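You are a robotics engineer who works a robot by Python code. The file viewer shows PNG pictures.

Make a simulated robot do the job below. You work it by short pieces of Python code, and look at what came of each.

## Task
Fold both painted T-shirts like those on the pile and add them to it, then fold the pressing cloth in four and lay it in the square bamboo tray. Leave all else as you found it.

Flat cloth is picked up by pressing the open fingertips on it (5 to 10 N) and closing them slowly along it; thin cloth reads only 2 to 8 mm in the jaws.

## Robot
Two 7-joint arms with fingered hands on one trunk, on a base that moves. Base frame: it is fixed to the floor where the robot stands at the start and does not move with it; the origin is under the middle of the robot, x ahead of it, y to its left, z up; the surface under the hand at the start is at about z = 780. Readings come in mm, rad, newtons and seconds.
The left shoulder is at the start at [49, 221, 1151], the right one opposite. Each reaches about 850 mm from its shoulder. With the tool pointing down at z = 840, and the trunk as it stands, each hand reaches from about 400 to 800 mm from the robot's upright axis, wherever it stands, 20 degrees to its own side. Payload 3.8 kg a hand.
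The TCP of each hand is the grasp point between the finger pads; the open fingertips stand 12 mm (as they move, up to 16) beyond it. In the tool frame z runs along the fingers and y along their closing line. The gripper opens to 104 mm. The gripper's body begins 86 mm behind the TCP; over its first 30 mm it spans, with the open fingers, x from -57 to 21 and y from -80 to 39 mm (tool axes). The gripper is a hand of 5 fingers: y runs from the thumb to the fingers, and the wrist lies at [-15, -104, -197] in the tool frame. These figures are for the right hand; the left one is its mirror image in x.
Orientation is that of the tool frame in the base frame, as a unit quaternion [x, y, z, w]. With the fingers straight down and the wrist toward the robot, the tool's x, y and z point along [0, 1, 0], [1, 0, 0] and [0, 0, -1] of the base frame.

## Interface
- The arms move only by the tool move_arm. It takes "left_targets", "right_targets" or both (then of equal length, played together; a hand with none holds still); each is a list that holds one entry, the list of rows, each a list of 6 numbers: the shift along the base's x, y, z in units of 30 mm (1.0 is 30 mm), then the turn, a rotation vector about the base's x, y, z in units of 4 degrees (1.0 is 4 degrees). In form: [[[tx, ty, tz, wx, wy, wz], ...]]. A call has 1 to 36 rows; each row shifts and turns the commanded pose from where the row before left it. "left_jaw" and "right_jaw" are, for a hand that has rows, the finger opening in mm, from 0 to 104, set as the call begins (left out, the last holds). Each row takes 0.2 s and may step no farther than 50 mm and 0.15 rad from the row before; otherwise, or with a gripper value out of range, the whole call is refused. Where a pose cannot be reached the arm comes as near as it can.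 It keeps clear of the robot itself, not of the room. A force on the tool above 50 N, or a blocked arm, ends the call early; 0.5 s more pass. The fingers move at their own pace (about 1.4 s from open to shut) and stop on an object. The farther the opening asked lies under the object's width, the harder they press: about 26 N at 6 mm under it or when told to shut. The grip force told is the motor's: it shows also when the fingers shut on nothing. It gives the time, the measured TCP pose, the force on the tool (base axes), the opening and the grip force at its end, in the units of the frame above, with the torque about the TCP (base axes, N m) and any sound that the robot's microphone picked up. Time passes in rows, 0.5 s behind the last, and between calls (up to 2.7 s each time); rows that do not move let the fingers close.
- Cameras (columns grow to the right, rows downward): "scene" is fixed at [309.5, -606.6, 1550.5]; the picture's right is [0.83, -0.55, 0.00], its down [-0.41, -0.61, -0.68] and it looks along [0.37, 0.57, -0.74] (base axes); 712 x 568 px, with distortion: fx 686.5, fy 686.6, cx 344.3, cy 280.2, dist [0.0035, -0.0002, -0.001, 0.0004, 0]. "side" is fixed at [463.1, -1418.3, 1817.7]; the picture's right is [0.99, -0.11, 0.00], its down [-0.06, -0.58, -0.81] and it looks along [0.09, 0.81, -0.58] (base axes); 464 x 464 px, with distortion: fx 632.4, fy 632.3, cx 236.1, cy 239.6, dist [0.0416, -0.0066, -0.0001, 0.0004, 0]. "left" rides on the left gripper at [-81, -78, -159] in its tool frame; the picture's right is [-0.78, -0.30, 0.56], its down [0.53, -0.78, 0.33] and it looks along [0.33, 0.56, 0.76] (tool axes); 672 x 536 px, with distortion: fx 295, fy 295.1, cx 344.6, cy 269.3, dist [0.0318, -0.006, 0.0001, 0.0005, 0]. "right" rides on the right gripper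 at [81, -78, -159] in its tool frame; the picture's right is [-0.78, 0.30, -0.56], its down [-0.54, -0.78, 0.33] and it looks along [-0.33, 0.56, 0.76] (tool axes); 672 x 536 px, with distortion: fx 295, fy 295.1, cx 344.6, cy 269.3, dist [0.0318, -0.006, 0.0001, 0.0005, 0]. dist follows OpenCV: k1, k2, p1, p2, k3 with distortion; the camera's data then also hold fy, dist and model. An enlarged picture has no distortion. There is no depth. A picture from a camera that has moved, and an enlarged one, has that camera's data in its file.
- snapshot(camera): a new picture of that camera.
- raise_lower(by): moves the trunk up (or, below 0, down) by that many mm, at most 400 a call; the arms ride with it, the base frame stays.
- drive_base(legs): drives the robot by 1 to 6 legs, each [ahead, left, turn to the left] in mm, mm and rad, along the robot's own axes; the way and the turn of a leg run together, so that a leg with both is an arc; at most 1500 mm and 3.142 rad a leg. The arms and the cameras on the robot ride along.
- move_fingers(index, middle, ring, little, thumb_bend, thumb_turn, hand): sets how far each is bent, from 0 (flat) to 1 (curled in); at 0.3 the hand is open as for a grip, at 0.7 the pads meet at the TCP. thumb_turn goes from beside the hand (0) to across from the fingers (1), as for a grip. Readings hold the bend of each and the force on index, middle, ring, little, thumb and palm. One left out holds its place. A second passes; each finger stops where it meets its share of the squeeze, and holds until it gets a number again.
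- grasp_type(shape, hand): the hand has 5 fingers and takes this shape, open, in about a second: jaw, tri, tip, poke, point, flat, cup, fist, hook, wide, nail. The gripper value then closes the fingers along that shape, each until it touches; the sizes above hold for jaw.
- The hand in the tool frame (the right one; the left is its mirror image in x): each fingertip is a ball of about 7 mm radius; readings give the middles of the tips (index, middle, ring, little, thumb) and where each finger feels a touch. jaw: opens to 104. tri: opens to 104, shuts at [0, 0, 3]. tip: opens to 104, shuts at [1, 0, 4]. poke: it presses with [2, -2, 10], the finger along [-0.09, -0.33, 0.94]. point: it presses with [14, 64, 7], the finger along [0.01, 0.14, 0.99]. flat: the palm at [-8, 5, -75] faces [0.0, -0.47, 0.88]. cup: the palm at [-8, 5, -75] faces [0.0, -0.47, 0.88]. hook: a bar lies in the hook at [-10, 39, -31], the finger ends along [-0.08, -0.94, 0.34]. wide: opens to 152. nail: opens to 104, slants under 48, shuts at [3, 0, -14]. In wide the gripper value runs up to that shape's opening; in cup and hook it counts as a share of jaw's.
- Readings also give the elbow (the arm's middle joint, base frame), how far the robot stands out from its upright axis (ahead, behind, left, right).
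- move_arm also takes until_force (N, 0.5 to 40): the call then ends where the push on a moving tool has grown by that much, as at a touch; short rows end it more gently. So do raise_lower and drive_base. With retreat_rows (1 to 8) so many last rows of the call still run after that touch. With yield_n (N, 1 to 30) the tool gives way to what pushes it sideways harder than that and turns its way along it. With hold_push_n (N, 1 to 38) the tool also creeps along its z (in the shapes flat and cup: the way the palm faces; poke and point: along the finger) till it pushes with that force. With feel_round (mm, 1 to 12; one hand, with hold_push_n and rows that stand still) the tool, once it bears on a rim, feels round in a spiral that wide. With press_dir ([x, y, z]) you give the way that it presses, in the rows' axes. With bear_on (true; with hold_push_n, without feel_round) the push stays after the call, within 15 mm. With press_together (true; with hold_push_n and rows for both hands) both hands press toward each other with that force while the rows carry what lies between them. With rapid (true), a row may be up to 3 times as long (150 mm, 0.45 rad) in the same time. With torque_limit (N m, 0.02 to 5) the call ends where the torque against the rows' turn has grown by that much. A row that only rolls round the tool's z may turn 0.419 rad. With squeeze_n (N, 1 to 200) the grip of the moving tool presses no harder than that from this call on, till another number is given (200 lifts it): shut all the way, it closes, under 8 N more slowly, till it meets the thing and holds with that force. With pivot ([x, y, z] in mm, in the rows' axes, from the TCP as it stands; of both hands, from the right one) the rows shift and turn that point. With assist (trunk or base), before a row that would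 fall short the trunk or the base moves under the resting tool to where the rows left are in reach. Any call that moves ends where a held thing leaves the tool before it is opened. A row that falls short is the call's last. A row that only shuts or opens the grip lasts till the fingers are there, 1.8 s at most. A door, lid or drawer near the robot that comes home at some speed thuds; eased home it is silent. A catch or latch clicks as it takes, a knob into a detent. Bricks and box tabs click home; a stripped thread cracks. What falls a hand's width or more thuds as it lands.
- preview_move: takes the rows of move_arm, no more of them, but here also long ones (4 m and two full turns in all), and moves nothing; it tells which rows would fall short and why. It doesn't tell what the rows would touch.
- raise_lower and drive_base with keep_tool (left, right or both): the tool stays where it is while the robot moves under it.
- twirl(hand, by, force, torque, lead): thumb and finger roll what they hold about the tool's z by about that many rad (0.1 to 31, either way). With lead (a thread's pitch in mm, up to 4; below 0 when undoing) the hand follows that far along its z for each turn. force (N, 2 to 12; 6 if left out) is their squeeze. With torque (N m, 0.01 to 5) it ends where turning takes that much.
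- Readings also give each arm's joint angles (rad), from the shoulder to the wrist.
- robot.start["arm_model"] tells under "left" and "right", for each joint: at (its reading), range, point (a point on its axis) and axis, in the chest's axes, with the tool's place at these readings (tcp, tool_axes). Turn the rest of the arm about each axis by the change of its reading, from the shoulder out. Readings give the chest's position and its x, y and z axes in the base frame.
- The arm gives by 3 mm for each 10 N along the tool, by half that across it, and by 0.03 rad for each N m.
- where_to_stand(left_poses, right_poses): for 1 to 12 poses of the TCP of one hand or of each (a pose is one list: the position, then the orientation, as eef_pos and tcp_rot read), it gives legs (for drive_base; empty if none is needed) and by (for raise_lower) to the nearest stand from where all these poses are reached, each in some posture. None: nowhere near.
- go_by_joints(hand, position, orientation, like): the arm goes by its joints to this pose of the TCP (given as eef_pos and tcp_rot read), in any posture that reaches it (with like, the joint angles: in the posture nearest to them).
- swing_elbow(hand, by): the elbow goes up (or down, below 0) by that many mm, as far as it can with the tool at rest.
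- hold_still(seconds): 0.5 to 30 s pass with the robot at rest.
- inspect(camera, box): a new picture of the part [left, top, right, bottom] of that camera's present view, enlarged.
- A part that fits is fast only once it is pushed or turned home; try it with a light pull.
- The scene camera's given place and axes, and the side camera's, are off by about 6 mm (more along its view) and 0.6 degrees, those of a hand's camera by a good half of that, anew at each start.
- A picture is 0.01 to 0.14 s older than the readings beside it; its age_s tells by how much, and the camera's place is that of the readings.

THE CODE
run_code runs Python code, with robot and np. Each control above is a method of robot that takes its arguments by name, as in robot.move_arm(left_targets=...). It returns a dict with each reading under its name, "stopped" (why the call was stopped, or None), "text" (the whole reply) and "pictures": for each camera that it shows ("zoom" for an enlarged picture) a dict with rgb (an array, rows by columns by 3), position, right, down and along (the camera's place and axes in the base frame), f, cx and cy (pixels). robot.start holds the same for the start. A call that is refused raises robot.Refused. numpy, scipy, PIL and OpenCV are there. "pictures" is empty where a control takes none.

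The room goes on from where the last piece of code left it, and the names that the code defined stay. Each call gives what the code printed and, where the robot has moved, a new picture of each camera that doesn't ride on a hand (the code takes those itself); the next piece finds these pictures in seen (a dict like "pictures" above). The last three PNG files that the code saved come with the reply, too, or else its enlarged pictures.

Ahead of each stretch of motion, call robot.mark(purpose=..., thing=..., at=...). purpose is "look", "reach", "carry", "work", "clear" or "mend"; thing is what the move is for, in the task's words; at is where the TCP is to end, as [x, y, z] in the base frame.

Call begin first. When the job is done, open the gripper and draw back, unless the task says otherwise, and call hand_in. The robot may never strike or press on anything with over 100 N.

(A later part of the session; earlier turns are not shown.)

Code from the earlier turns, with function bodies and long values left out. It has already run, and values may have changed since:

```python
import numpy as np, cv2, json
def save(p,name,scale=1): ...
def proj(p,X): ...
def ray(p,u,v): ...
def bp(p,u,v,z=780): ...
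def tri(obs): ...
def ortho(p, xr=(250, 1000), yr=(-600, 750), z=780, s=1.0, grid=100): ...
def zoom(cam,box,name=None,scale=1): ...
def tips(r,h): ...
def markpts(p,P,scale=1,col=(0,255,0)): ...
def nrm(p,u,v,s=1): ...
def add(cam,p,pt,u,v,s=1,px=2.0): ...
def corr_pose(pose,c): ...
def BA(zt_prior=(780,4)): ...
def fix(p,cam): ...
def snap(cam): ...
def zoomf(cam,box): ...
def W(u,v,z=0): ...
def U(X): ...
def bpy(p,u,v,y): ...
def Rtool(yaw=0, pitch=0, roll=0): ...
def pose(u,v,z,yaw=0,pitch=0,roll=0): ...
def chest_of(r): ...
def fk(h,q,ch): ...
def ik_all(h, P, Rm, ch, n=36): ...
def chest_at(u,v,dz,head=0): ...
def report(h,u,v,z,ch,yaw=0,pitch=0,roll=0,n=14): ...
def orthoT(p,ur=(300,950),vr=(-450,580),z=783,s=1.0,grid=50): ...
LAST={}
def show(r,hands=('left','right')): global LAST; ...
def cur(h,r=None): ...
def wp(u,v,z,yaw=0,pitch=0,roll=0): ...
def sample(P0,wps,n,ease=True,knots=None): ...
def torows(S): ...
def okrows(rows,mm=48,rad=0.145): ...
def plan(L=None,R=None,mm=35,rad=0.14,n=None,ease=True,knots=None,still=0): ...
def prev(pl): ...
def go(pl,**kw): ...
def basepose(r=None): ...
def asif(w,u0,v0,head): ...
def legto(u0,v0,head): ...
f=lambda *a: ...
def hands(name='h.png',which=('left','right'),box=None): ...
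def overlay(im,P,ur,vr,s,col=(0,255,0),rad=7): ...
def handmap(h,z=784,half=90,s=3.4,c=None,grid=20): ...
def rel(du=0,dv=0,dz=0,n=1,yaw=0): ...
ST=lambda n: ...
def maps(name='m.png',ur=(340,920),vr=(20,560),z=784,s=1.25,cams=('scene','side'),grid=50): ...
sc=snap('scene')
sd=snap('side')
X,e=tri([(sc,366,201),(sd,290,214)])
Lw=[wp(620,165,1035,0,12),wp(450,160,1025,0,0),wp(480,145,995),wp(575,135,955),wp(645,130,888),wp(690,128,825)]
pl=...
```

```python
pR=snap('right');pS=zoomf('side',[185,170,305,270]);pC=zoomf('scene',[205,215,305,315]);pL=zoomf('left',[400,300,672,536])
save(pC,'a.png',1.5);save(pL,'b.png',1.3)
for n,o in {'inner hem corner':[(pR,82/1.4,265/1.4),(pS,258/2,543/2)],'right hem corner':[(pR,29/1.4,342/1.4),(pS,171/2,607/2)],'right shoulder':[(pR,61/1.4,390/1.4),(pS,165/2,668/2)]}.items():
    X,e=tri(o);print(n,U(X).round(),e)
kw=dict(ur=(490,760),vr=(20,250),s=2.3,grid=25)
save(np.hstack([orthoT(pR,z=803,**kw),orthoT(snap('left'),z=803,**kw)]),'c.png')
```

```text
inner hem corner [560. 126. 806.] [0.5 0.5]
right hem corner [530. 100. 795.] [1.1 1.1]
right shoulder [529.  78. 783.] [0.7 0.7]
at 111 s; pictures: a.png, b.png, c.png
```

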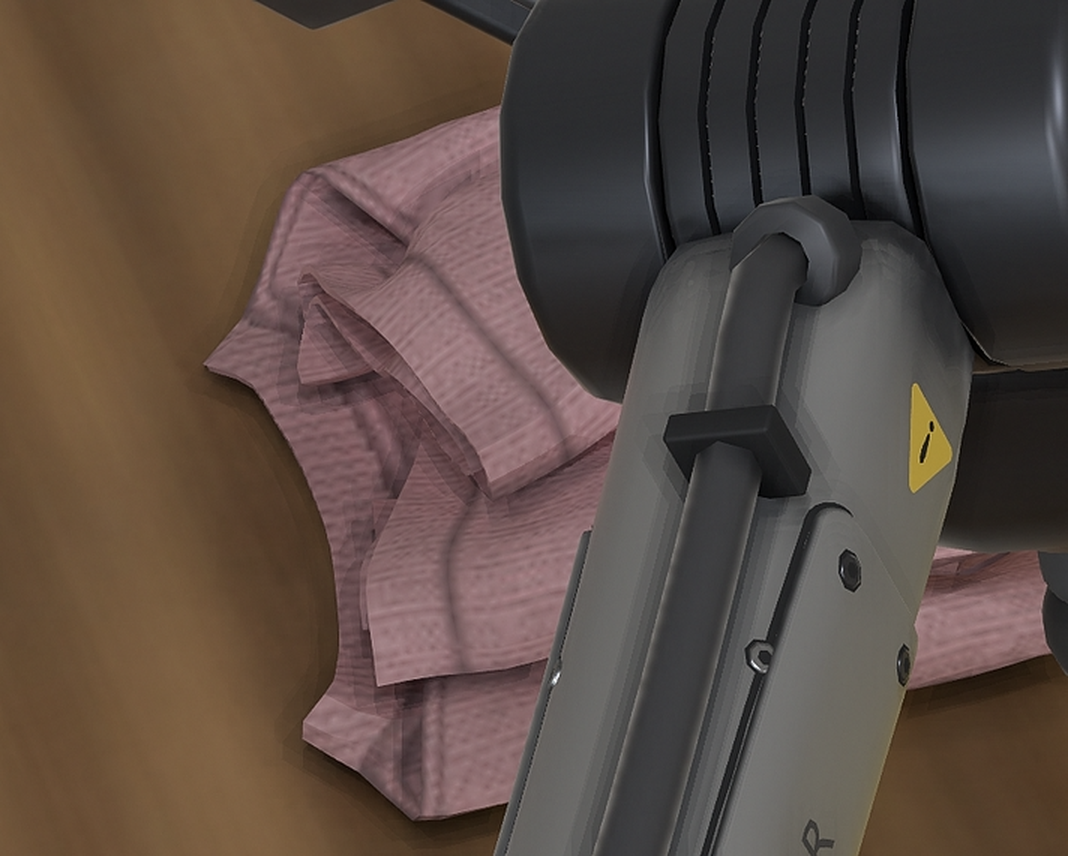

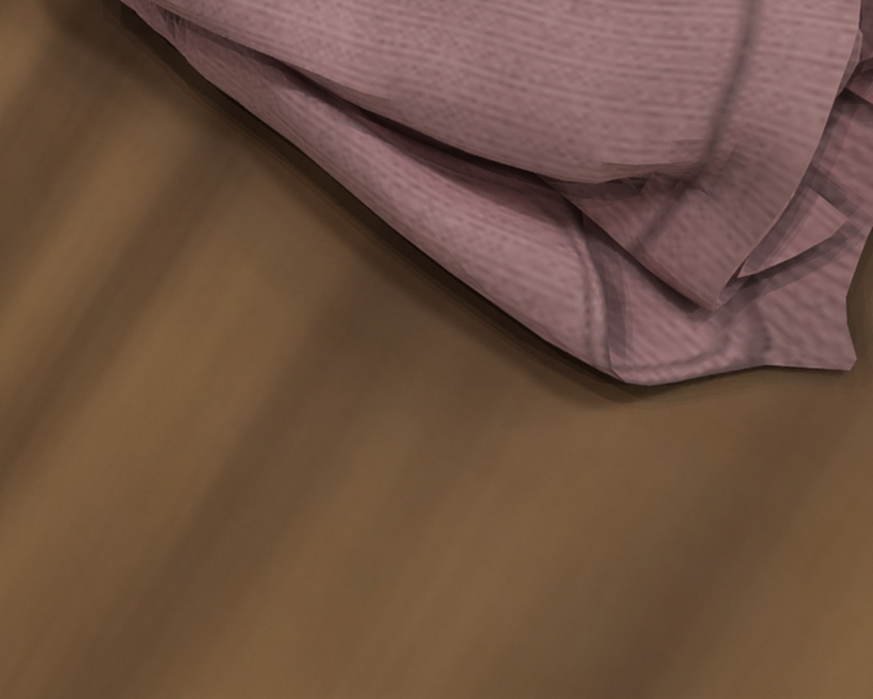

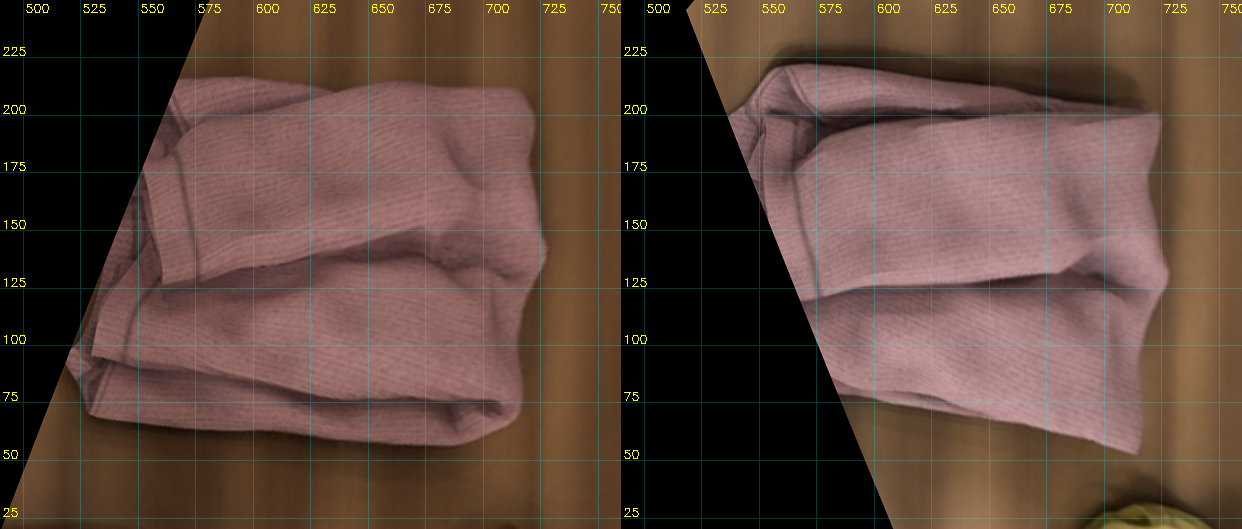

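```python
robot.mark(purpose='mend',thing='folded pink T-shirt: spread the pleat in the hem',at=list(W(572,133,807)))
pl=plan(R=[wp(595,70,875,62,5),wp(573,131,838,88,8),wp(572,133,807,88,8)],mm=35);t=prev(pl)
r=go(pl,right_jaw=36)
r=go(dict(right_targets=[rel(0,0,-2,3)+ST(1)]),right_jaw=84)
save(zoom('side',[185,170,305,270]),'a.png',2);save(zoom('right',[170,150,450,430]),'c.png',1.3);maps(ur=(460,760),vr=(0,280),z=800,s=2.1,cams=('scene','left'),grid=25)
```

```text
rows 11 | every row is in reach
t 113.9 stopped None
right uvz [573.7 135.8 808.5] yaw 88.0 zaxis [ 0.01  0.14 -0.99] F [ 1.3 -0.9  1.2] w 34.2 gf 0.0 ff [0.0, 0.0, 0.0, 0.0, 0.1, 0.0]
   elbow [ 361. -232. 1055.] q [1.0, 0.14, -1.23, 1.01, 1.53, -0.84, -0.94] tips [[5.4, 25.5, 3.8], [-10.5, 25.0, 4.5], [-27.4, 26.5, -0.2], [-42.9, 28.5, -12.5], [0.4, -24.4, 2.6]]
t 115.5 stopped None
right uvz [573.7 133.8 805.4] yaw 88.0 zaxis [ 0.01  0.14 -0.99] F [-1.1 -0.4 -0.1] w 81.8 gf 0.0 ff [0.0, 0.0, 0.1, 0.0, 0.1, 0.0]
   elbow [ 358. -234. 1059.] q [0.99, 0.14, -1.23, 1.0, 1.53, -0.84, -0.95] tips [[6.0, 48.3, 4.4], [-10.7, 49.2, 4.2], [-28.1, 49.7, 0.6], [-43.0, 50.0, -14.7], [0.0, -49.6, 3.3]]
at 116 s; pictures: scene, side, a.png, c.png, m.png
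```

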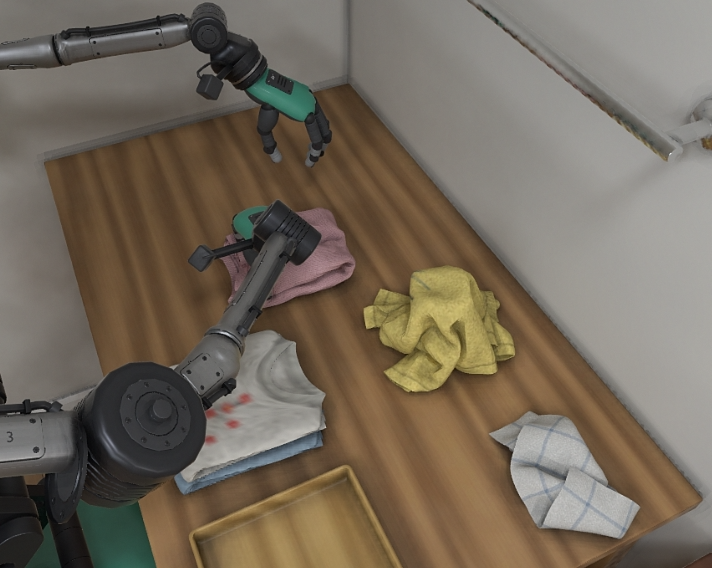

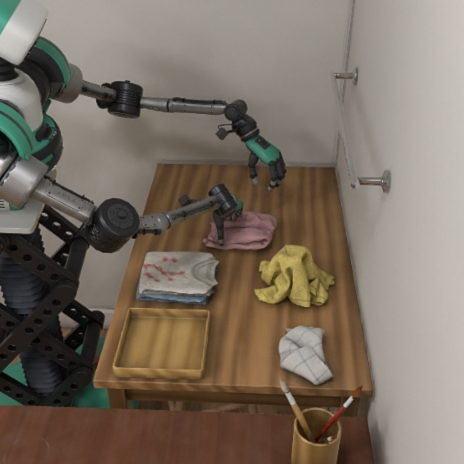

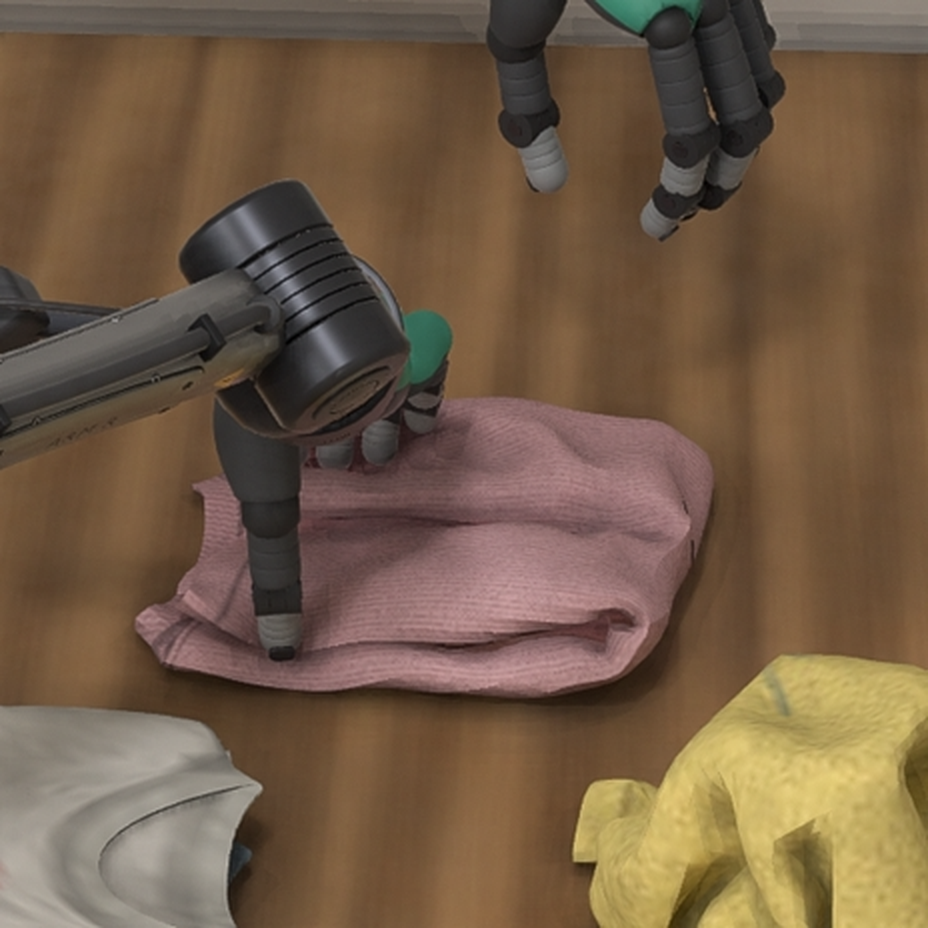

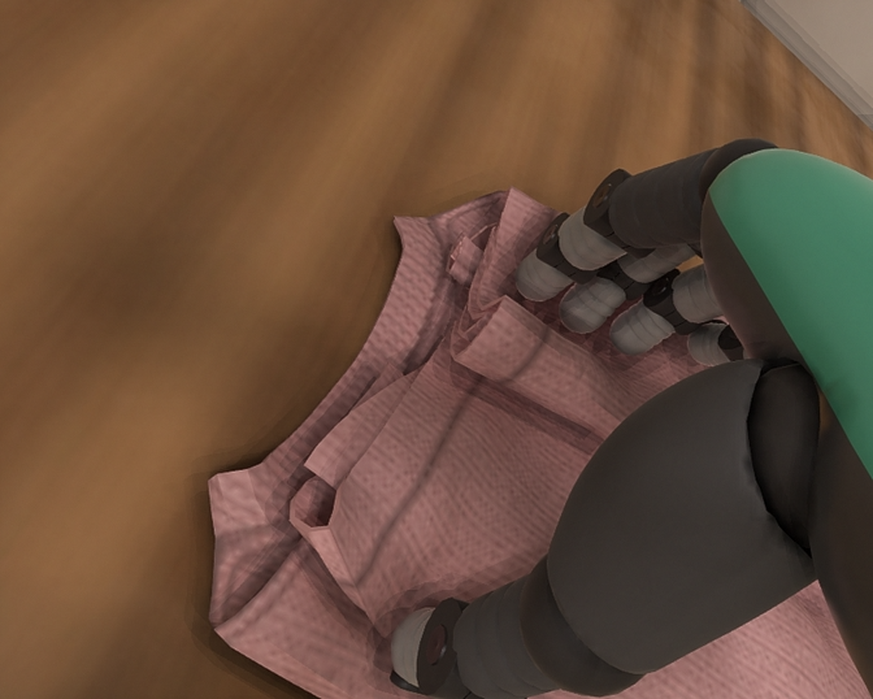

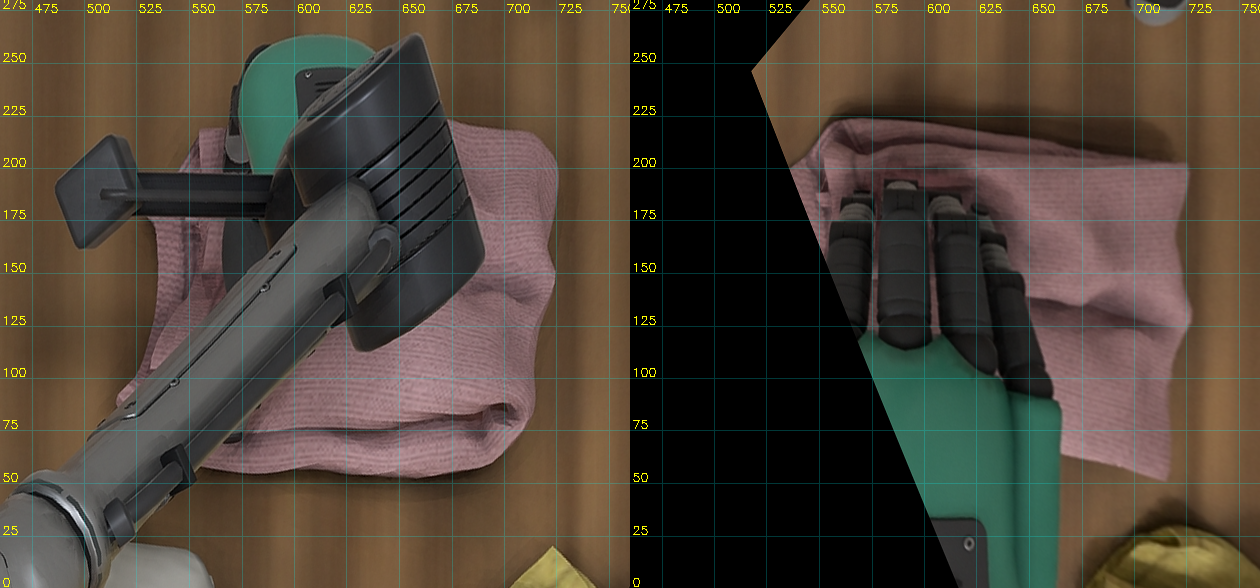

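```python
robot.mark(purpose='reach',thing='folded pink T-shirt, both corners of its fold',at=list(W(706,77,800)))
R=[wp(574,139,822,88,8),wp(600,110,858,66,3),wp(670,72,858,36,-3),wp(706,76,832,23,-6)]
L=[wp(686,244,889,-30),wp(692,236,882,-30,-1),wp(704,205,860,-30,-4),wp(712,182,832,-30,-6)]
pl=plan(L=L,R=R,mm=35,knots=[0,.12,.38,.72,1]);t=prev(pl)
prev(plan(L=L+[wp(712,182,797,-30,-6),wp(698,190,797,-30,-6),wp(640,188,950,-28,0),wp(620,60,1020,-25,5),wp(630,-20,1000,-25,10),wp(500,-20,900,-25,10),wp(395,-20,845,-25,10)],R=R+[wp(706,76,797,23,-6),wp(692,70,797,23,-6),wp(636,70,950,24,0),wp(620,-60,1020,25,5),wp(630,-135,1000,25,10),wp(500,-135,900,25,10),wp(395,-135,845,25,10)],n=33,knots=np.linspace(0,1,12),ease=False))
if 'every row' in t:
    r=go(pl,left_jaw=32,right_jaw=32) if False else None
```

```text
rows 15 | every row is in reach
rows 33 | every row is in reach
at 116 s; pictures: scene, side
```

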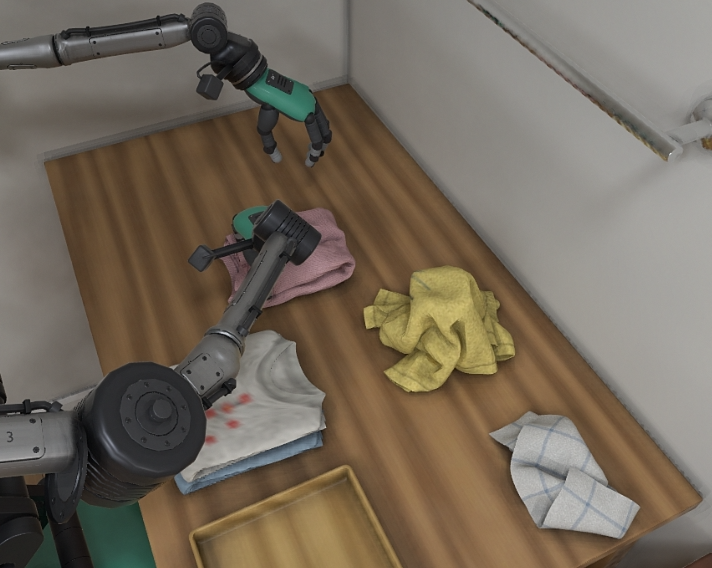

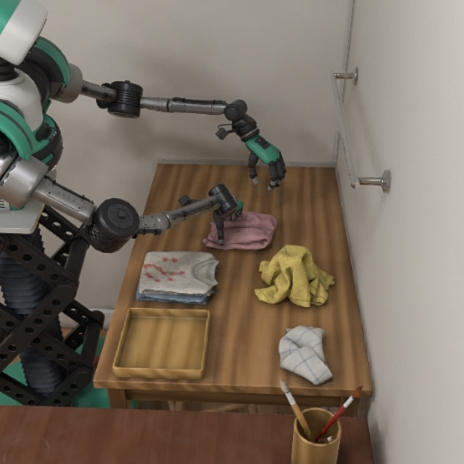

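```python
def campos(h,w): return U(w[0]+w[1].apply([81 if h=='right' else -81,-78,-159]))
r=go(plan(R=[wp(574,138,826,88,8)],n=2))
R=[wp(600,110,858,66,3),wp(670,72,858,38,-3,3),wp(706,76,832,27,-6,5)]
L=[wp(692,236,882,-31,-1,-2),wp(704,205,860,-32,-4,-4),wp(712,182,832,-33,-6,-5)]
print(campos('left',L[-1]).round(),campos('right',R[-1]).round())
pl=plan(L=L,R=R,mm=35,knots=[0,.3,.68,1]);t=prev(pl)
if 'every row' in t:
    r=go(pl,left_jaw=32,right_jaw=32)
    save(np.hstack([handmap('left',z=797),handmap('right',z=797)]),'a.png');save(zoom('side',[185,150,305,270]),'b.png',2)
```

```text
t 116.5 stopped None
right uvz [572.7 137.9 825.5] yaw 88.0 zaxis [-0.    0.14 -0.99] F [-0.5  0.   0.2] w 81.8 gf 0.0 ff [0.0, 0.0, 0.0, 0.0, 0.0, 0.0]
   elbow [ 364. -234. 1067.] q [1.03, 0.15, -1.25, 1.04, 1.54, -0.85, -0.88] tips [[6.0, 48.3, 4.4], [-10.7, 49.2, 4.2], [-28.1, 49.7, 0.6], [-43.0, 50.0, -14.7], [0.0, -49.6, 3.3]]
[ 625.  159. 1005.] [ 622.  108. 1005.]
rows 13 | every row is in reach
t 119.6 stopped None
left uvz [711.9 183.6 832. ] yaw -33.1 zaxis [-0.14 -0.02 -0.99] F [-0.3  0.8 -0.9] w 31.0 gf 0.0 ff [0.0, 0.0, 0.1, 0.0, 0.0, 0.1]
   elbow [ 339.  283. 1090.] q [1.08, 0.29, -0.84, 0.69, 1.16, -1.01, -0.49] tips [[-5.4, 22.6, 4.6], [10.9, 23.0, 3.3], [27.2, 22.9, -0.1], [43.1, 25.8, -12.7], [0.3, -23.4, 3.8]]
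right uvz [705.1  75.6 832.9] yaw 27.2 zaxis [-0.13  0.03 -0.99] F [ 0.2 -0.8  0. ] w 33.3 gf 0.0 ff [0.0, 0.1, 0.0, 0.0, 0.0, 0.0]
   elbow [ 385. -177. 1110.] q [1.21, -0.04, -1.28, 0.61, 1.01, -0.84, 0.29] tips [[7.0, 23.5, 3.8], [-11.6, 22.5, 4.1], [-26.8, 24.3, 0.7], [-41.5, 25.5, -12.0], [-0.5, -23.7, 2.8]]
at 120 s; pictures: scene, side, a.png, b.png
```

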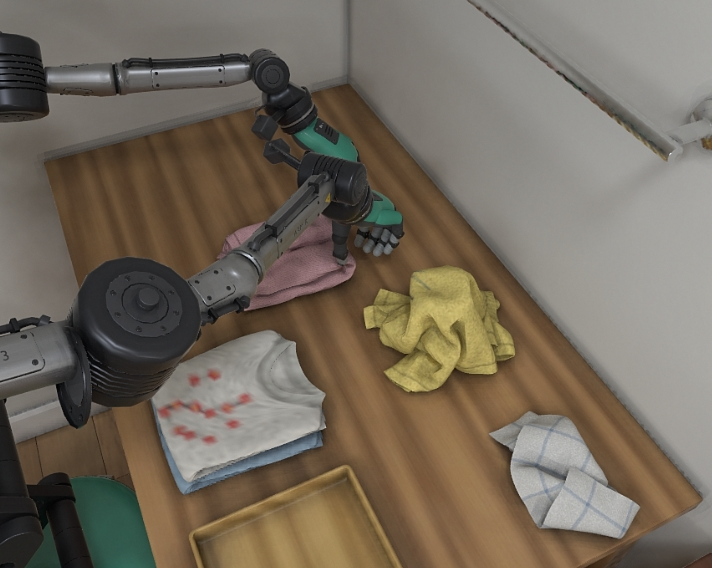

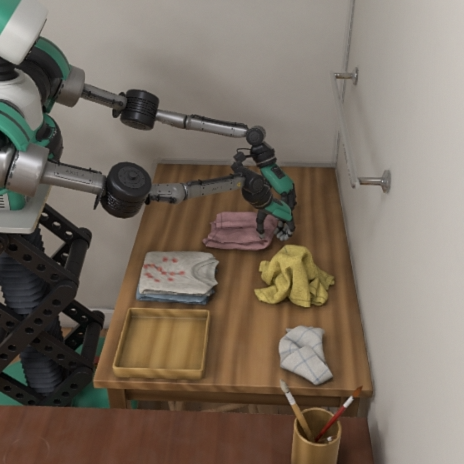

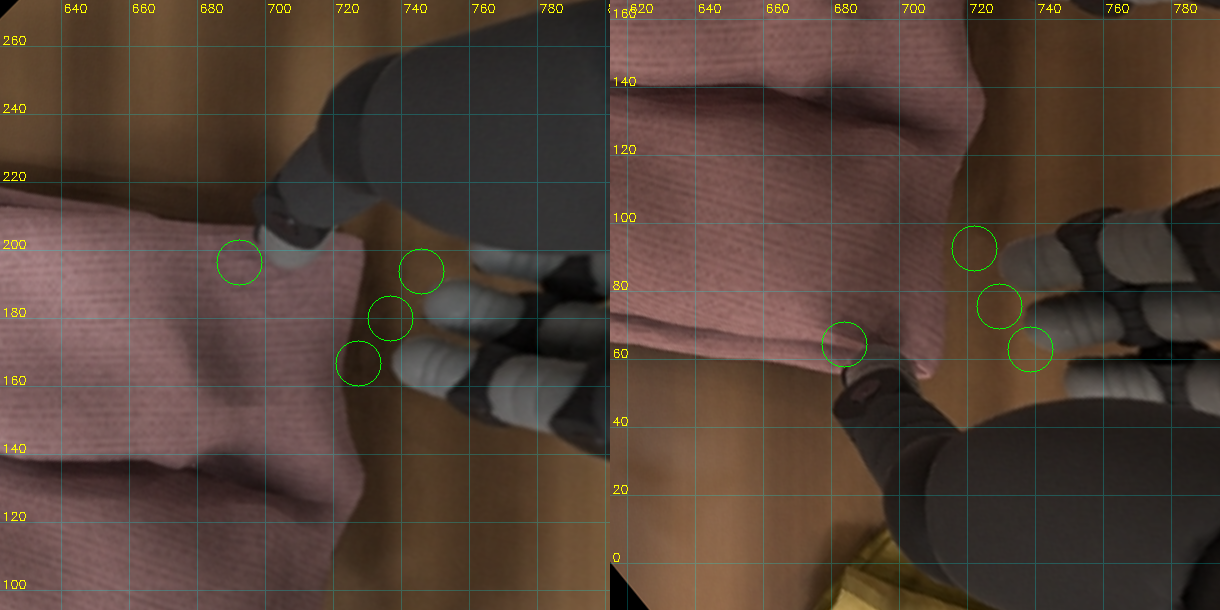

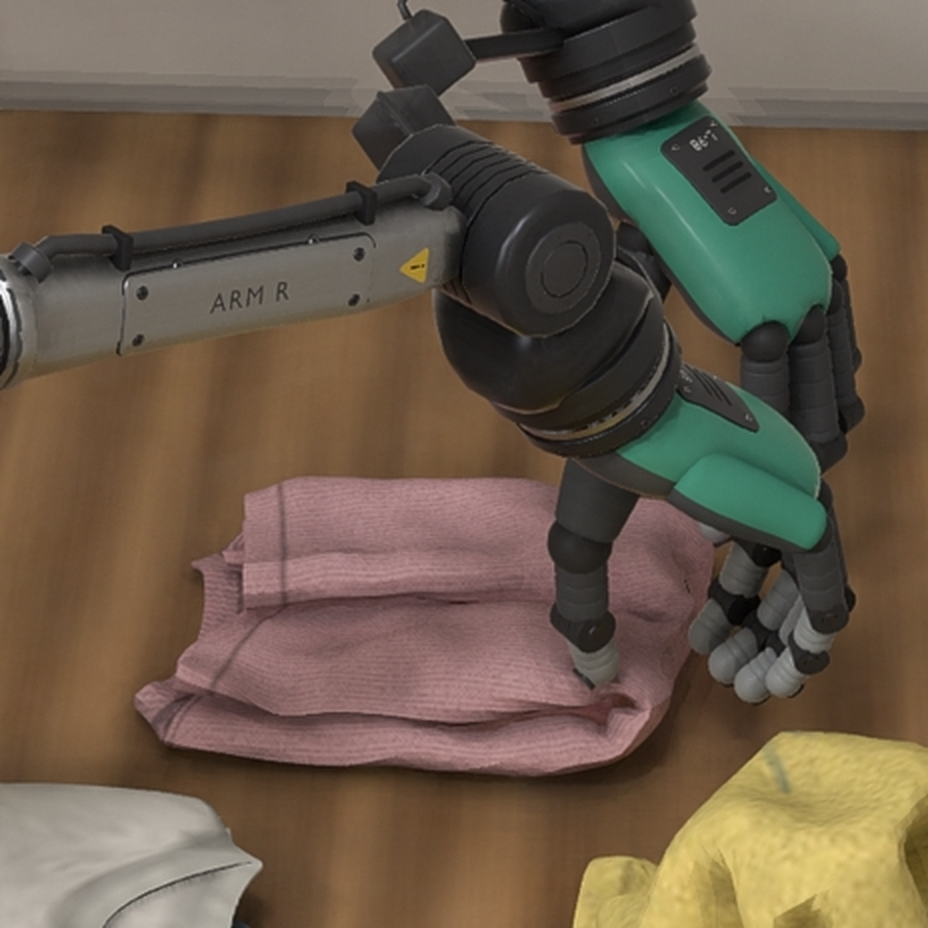

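```python
SPH=[((87,-88,-173),26),((13,28,-88),13),((11,37,-45),11),((6,23,4),8),((-15,-104,-197),48),((-12,-60,-150),42),((5,-10,-110),20)]
def gap(wl,wr):
    A=[(wl[0]+wl[1].apply([-c[0],c[1],c[2]]),r) for c,r in SPH];B=[(wr[0]+wr[1].apply(c),r) for c,r in SPH]
    G=np.array([[np.linalg.norm(a-b)-ra-rb for b,rb in B] for a,ra in A]);return G.min().round(),np.unravel_index(G.argmin(),G.shape)
print(gap(cur('left'),cur('right')))
for yl,yr,ro in[(-33,27,5),(-36,31,8),(-38,33,8),(-36,31,11)]: print(yl,yr,ro,gap(wp(712,183,797,yl,-6,-ro),wp(705,89,797,yr,-6,ro)))
```

```text
(np.float64(2.0), (np.int64(0), np.int64(0)))
-33 27 5 (np.float64(-13.0), (np.int64(0), np.int64(0)))
-36 31 8 (np.float64(14.0), (np.int64(0), np.int64(0)))
-38 33 8 (np.float64(16.0), (np.int64(2), np.int64(2)))
-36 31 11 (np.float64(23.0), (np.int64(2), np.int64(2)))
at 120 s; pictures: none, as the robot has not moved
```

```python
robot.mark(purpose='reach',thing='folded pink T-shirt, both corners of its fold',at=list(W(695,82,797)))
pl=plan(L=[wp(712,182,820,-37,-6,-9),wp(712,181,803,-37,-6,-9)],R=[wp(707,89,820,32,-6,9),wp(707,90,803,32,-6,9)],n=5,knots=[0,.55,1]);prev(pl)
r=go(pl,left_jaw=36,right_jaw=36)
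r=go(dict(left_targets=[ST(3)],right_targets=[ST(3)]),hold_push_n=7)
r=go(dict(left_targets=[rel(-13,9,-1,2)+ST(4)],right_targets=[rel(-14,-8,-1,2)+ST(4)]),hold_push_n=7,left_jaw=0,right_jaw=0)
hands();save(zoom('side',[225,190,305,260]),'b.png',2)
```

```text
rows 5 | left hand would fall short: row 4 (row 4: the arm is stretched; short by 8.0 mm and 0.0 rad; the last pose is in reach with the trunk moved by -100.0 mm; with assist the robot looks for a place from which the rows are in reach) / right hand would fall short: row 3, 4, 5 (row 3: the arm is stretched; short by 5.0 mm and 0.017 rad; the last pose is in reach with the trunk moved by -100.0 mm; with assist the robot looks for a place from which the rows are in reach)
t 120.8 stopped None
left uvz [710.7 181.6 816.8] yaw -37.3 zaxis [-0.18 -0.06 -0.98] F [-0.3  0.2 -0.4] w 35.4 gf 0.0 ff [0.1, 0.0, 0.0, 0.0, 0.1, 0.0]
   elbow [ 360.  239. 1126.] q [1.22, 0.11, -0.78, 0.22, 1.29, -1.01, -0.83] tips [[-6.2, 25.8, 3.5], [11.1, 25.4, 4.0], [28.2, 25.1, -0.3], [43.0, 27.6, -12.0], [0.1, -25.5, 2.6]]
right uvz [707.7  88.3 822.8] yaw 30.5 zaxis [-0.16  0.06 -0.99] F [ 0.3 -0.2 -0.2] w 36.9 gf 0.2 ff [0.1, 0.0, 0.0, 0.0, 0.0, 0.0]
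   elbow [ 373. -121. 1130.] q [1.25, -0.24, -1.25, 0.2, 1.27, -0.75, -0.06] tips [[6.6, 24.9, 4.6], [-11.8, 25.0, 4.2], [-28.1, 25.7, 0.9], [-42.1, 26.8, -11.7], [-0.2, -26.4, 3.3]]
t 121.6 stopped None
left uvz [707.4 180.6 812.1] yaw -37.3 zaxis [-0.18 -0.06 -0.98] F [-0.1 -0.1 -0.4] w 35.4 gf 0.0 ff [0.0, 0.0, 0.0, 0.1, 0.0, 0.0]
   elbow [ 364.  234. 1125.] q [1.22, 0.1, -0.77, 0.2, 1.29, -1.0, -0.85] tips [[-6.2, 25.8, 3.5], [11.1, 25.4, 4.0], [28.2, 25.1, -0.3], [43.0, 27.6, -12.0], [0.1, -25.5, 2.6]]
right uvz [704.2  87.4 817.4] yaw 30.5 zaxis [-0.16  0.06 -0.99] F [-0.6  0.  -1.2] w 36.9 gf 0.0 ff [0.0, 0.1, 0.1, 0.0, 0.1, 0.0]
   elbow [ 371. -121. 1131.] q [1.25, -0.24, -1.25, 0.2, 1.26, -0.74, -0.06] tips [[6.6, 24.9, 4.6], [-11.8, 25.0, 4.2], [-28.1, 25.7, 0.9], [-42.1, 26.8, -11.7], [-0.2, -26.4, 3.3]]
t 122.3 stopped None
left uvz [705.8 183.7 811. ] yaw -37.3 zaxis [-0.18 -0.06 -0.98] F [-0.8  0.2  0.1] w 20.9 gf 0.0 ff [0.0, 0.0, 0.1, 0.0, 0.1, 0.1]
   elbow [ 357.  241. 1126.] q [1.2, 0.11, -0.77, 0.21, 1.29, -1.0, -0.85] tips [[-6.0, 15.0, 3.9], [10.6, 17.4, 3.6], [28.2, 16.8, -0.8], [43.9, 19.5, -11.6], [-0.9, -20.0, 3.3]]
right uvz [702.8  86.6 817.6] yaw 30.5 zaxis [-0.16  0.06 -0.99] F [-0.5  0.4 -0.5] w 25.2 gf 0.0 ff [0.0, 0.1, 0.0, 0.1, 0.0, 0.1]
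   elbow [ 372. -122. 1130.] q [1.24, -0.23, -1.25, 0.21, 1.26, -0.74, -0.06] tips [[6.2, 19.6, 3.8], [-11.2, 17.2, 4.4], [-28.1, 16.5, 1.0], [-43.2, 19.8, -12.3], [-1.2, -20.8, 3.3]]
at 124 s; pictures: scene, side, h.png, b.png
```

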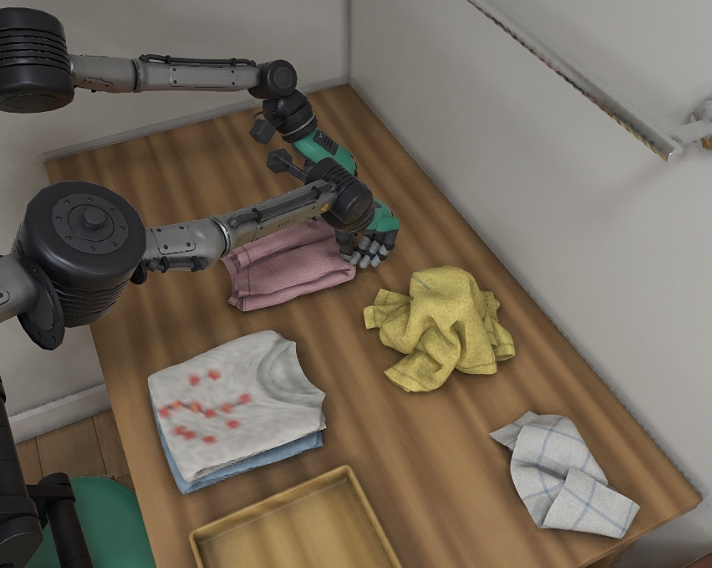

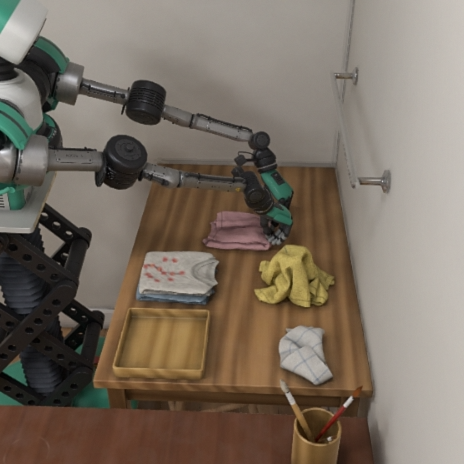

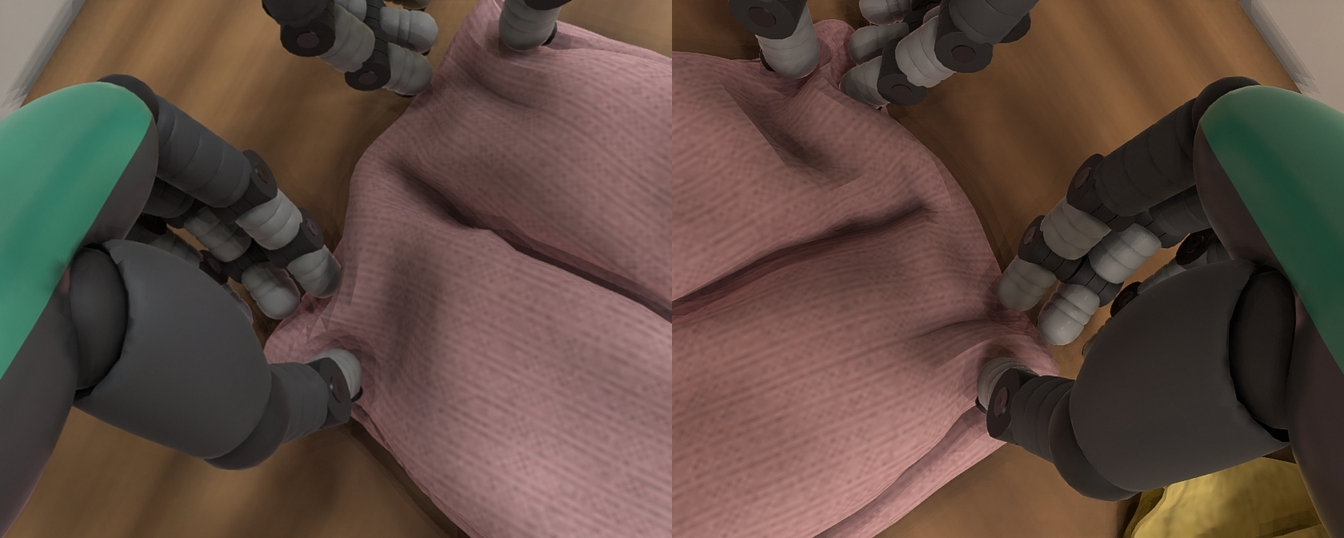

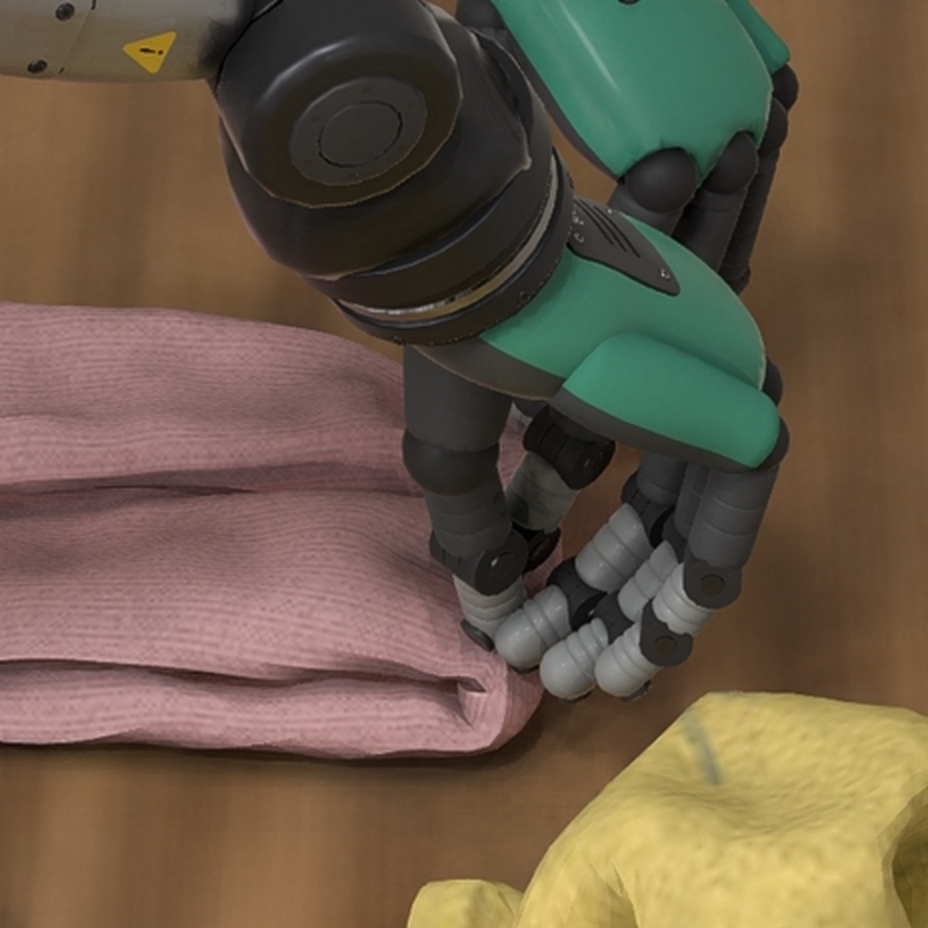

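```python
def run(pl,**kw):
    t=prev(pl)
    if 'every row is in reach' not in t: raise RuntimeError('not in reach, nothing moved')
    return go(pl,**kw)
robot.mark(purpose='mend',thing='folded pink T-shirt, both corners of its fold',at=list(W(707,90,803)))
r=robot.raise_lower(by=-50,keep_tool='both');show(r)
r=run(plan(L=[wp(713,181,816,-37,-6,-9)],R=[wp(708,90,820,32,-6,9)],n=2),left_jaw=36,right_jaw=36)
save(np.hstack([handmap('left',z=797),handmap('right',z=797)]),'a.png')
prev(plan(L=[wp(712,181,792,-37,-6,-9)],R=[wp(707,90,792,32,-6,9)],n=3))
```

```text
t 125.3 stopped None
left uvz [706.2 184.1 811.3] yaw -37.3 zaxis [-0.18 -0.06 -0.98] F [ 0.4 -0.4  0.3] w 0.1 gf 25.9 ff [0.0, 0.1, 0.0, 0.1, 0.0, 0.0]
   elbow [ 367.  218. 1144.] q [1.27, 0.05, -0.75, 0.04, 1.32, -0.98, -0.94] tips [[-6.8, 7.2, 5.6], [10.1, -4.9, 1.7], [28.9, -0.7, -0.2], [42.0, 2.3, -11.2], [-0.3, -3.2, 3.2]]
right uvz [703.2  86.5 817.7] yaw 30.5 zaxis [-0.16  0.06 -0.99] F [-0.2  0.5  0.3] w 0.3 gf 26.8 ff [0.0, 0.0, 0.0, 0.1, 0.0, 0.0]
   elbow [ 364. -100. 1140.] q [1.27, -0.32, -1.24, 0.04, 1.35, -0.72, -0.17] tips [[6.2, 1.0, 3.9], [-11.7, -2.4, 4.4], [-28.0, -1.6, 0.0], [-42.8, 1.7, -12.1], [-1.4, -1.2, 1.2]]
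rows 2 | every row is in reach
t 126.8 stopped None
left uvz [709.6 178.7 816. ] yaw -37.3 zaxis [-0.18 -0.06 -0.98] F [ 0.7 -0.1  0.5] w 35.6 gf 0.0 ff [0.0, 0.1, 0.0, 0.0, 0.0, 0.1]
   elbow [ 355.  239. 1123.] q [1.21, 0.12, -0.78, 0.24, 1.29, -1.01, -0.82] tips [[-6.1, 26.0, 4.0], [11.5, 25.1, 3.9], [28.2, 24.8, 0.7], [42.7, 27.9, -11.7], [-0.5, -27.6, 2.8]]
right uvz [705.4  86.2 819.3] yaw 31.6 zaxis [-0.17  0.08 -0.98] F [-0.1 -0.  -0.9] w 32.4 gf 0.1 ff [0.1, 0.0, 0.1, 0.0, 0.1, 0.1]
   elbow [ 370. -123. 1130.] q [1.25, -0.23, -1.26, 0.2, 1.32, -0.74, -0.1] tips [[5.9, 24.8, 3.8], [-11.1, 24.1, 3.3], [-28.3, 24.6, 0.1], [-43.2, 27.3, -12.0], [0.0, -26.7, 2.4]]
rows 3 | left hand would fall short: row 1, 2, 3 (row 1: the arm is stretched; short by 7.0 mm and 0.0 rad; the last pose is in reach with the trunk moved by -100.0 mm; with assist the robot looks for a place from which the rows are in reach) / right hand would fall short: row 1, 2, 3 (row 1: the arm is stretched; short by 7.0 mm and 0.0 rad; the last pose is in reach with the trunk moved by -100.0 mm; with assist the robot looks for a place from which the rows are in reach)
at 127 s; pictures: scene, side, a.png
```

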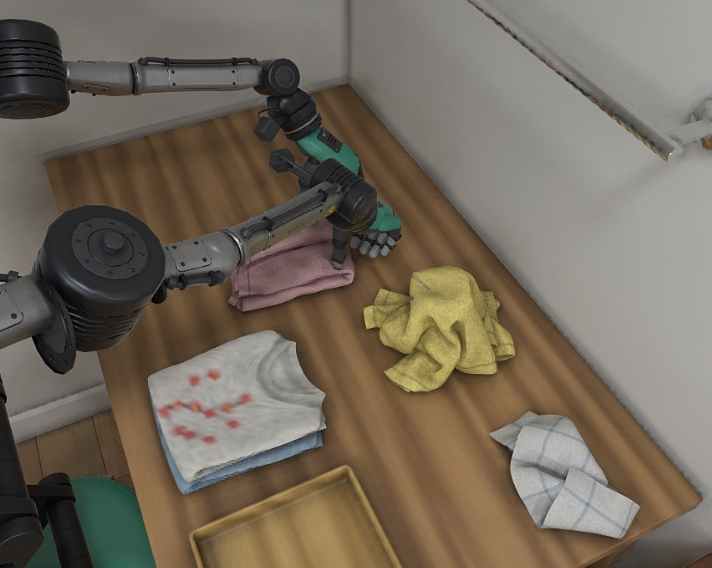

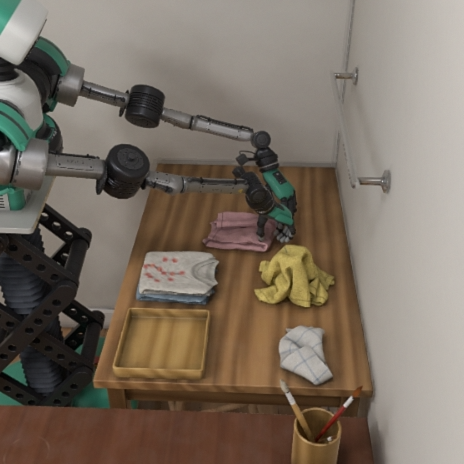

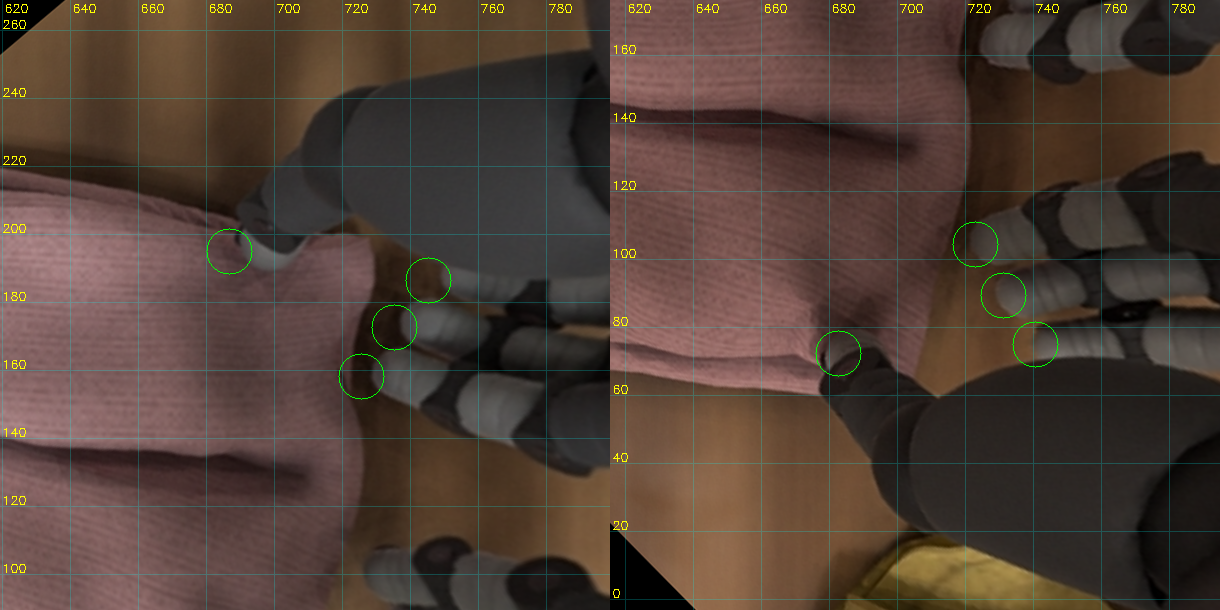

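```python
print(LAST['chest position'],LAST['trunk travel left (down, up)'])
prev(plan(L=[wp(712,181,875,-37,-6,-9)],R=[wp(707,92,875,32,-6,9)],n=3))
```

```text
[60.3, -27.6, 1227.0] [-299.0, 157.0]
rows 3 | every row is in reach
at 127 s; pictures: scene, side
```

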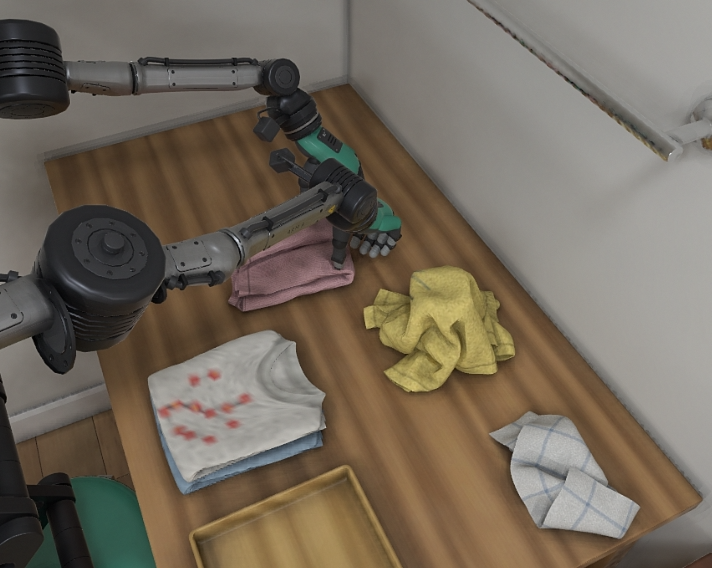

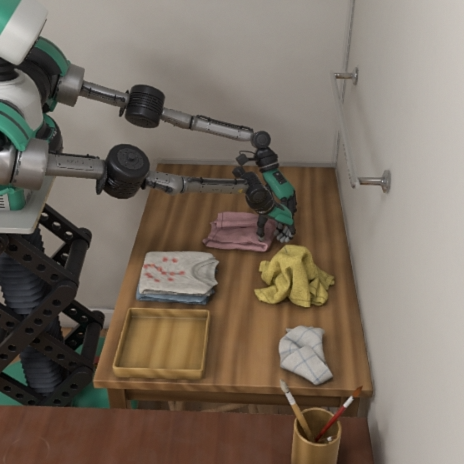

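```python
r=run(plan(L=[wp(712,181,877,-37,-6,-9)],R=[wp(707,92,877,32,-6,9)],n=3))
r=robot.raise_lower(by=-50);show(r);print(r['chest position'])
prev(plan(L=[wp(712,181,790,-37,-6,-9)],R=[wp(708,92,790,32,-6,9)],n=3))
```

```text
rows 3 | every row is in reach
t 128.3 stopped None
left uvz [715.8 183.2 877. ] yaw -36.7 zaxis [-0.18 -0.07 -0.98] F [ 0.2  0.1 -0.1] w 36.4 gf 0.1 ff [0.0, 0.0, 0.0, 0.0, 0.0, 0.1]
   elbow [ 348.  284. 1116.] q [1.18, 0.27, -0.81, 0.6, 1.25, -1.13, -0.59] tips [[-6.1, 25.3, 4.1], [11.5, 25.1, 3.9], [28.2, 24.8, 0.7], [42.7, 28.3, -13.3], [0.2, -25.8, 3.2]]
right uvz [706.8  94.4 875.6] yaw 32.0 zaxis [-0.17  0.07 -0.98] F [-0.7 -0.  -0.3] w 33.5 gf 0.1 ff [0.0, 0.1, 0.0, 0.0, 0.0, 0.0]
   elbow [ 396. -174. 1143.] q [1.33, -0.04, -1.42, 0.59, 1.33, -0.85, 0.18] tips [[5.9, 24.8, 3.8], [-11.1, 24.1, 3.3], [-28.3, 24.6, 0.1], [-43.1, 27.6, -13.2], [0.0, -26.7, 2.4]]
t 129.5 stopped None
left uvz [715.1 182.9 827.7] yaw -36.7 zaxis [-0.17 -0.07 -0.98] F [-0.1 -0.1 -0.7] w 36.4 gf 0.0 ff [0.0, 0.0, 0.0, 0.0, 0.1, 0.0]
   elbow [ 345.  278. 1025.] q [1.06, 0.23, -0.44, 0.8, 0.91, -1.28, -0.56] tips [[-6.1, 25.3, 4.1], [11.5, 25.1, 3.9], [28.2, 24.8, 0.7], [42.7, 28.3, -13.3], [0.2, -25.8, 3.2]]
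right uvz [706.7  93.9 827.7] yaw 31.9 zaxis [-0.17  0.08 -0.98] F [-0.2 -0.1 -0.3] w 33.5 gf 0.1 ff [0.0, 0.0, 0.0, 0.0, 0.0, 0.1]
   elbow [ 386. -174. 1037.] q [1.13, -0.07, -0.8, 0.76, 0.71, -1.07, 0.13] tips [[5.9, 24.8, 3.8], [-11.1, 24.1, 3.3], [-28.3, 24.6, 0.1], [-43.1, 27.6, -13.2], [0.0, -26.7, 2.4]]
[73.7, -27.8, 1176.6]
rows 3 | every row is in reach
at 129 s; pictures: scene, side
```

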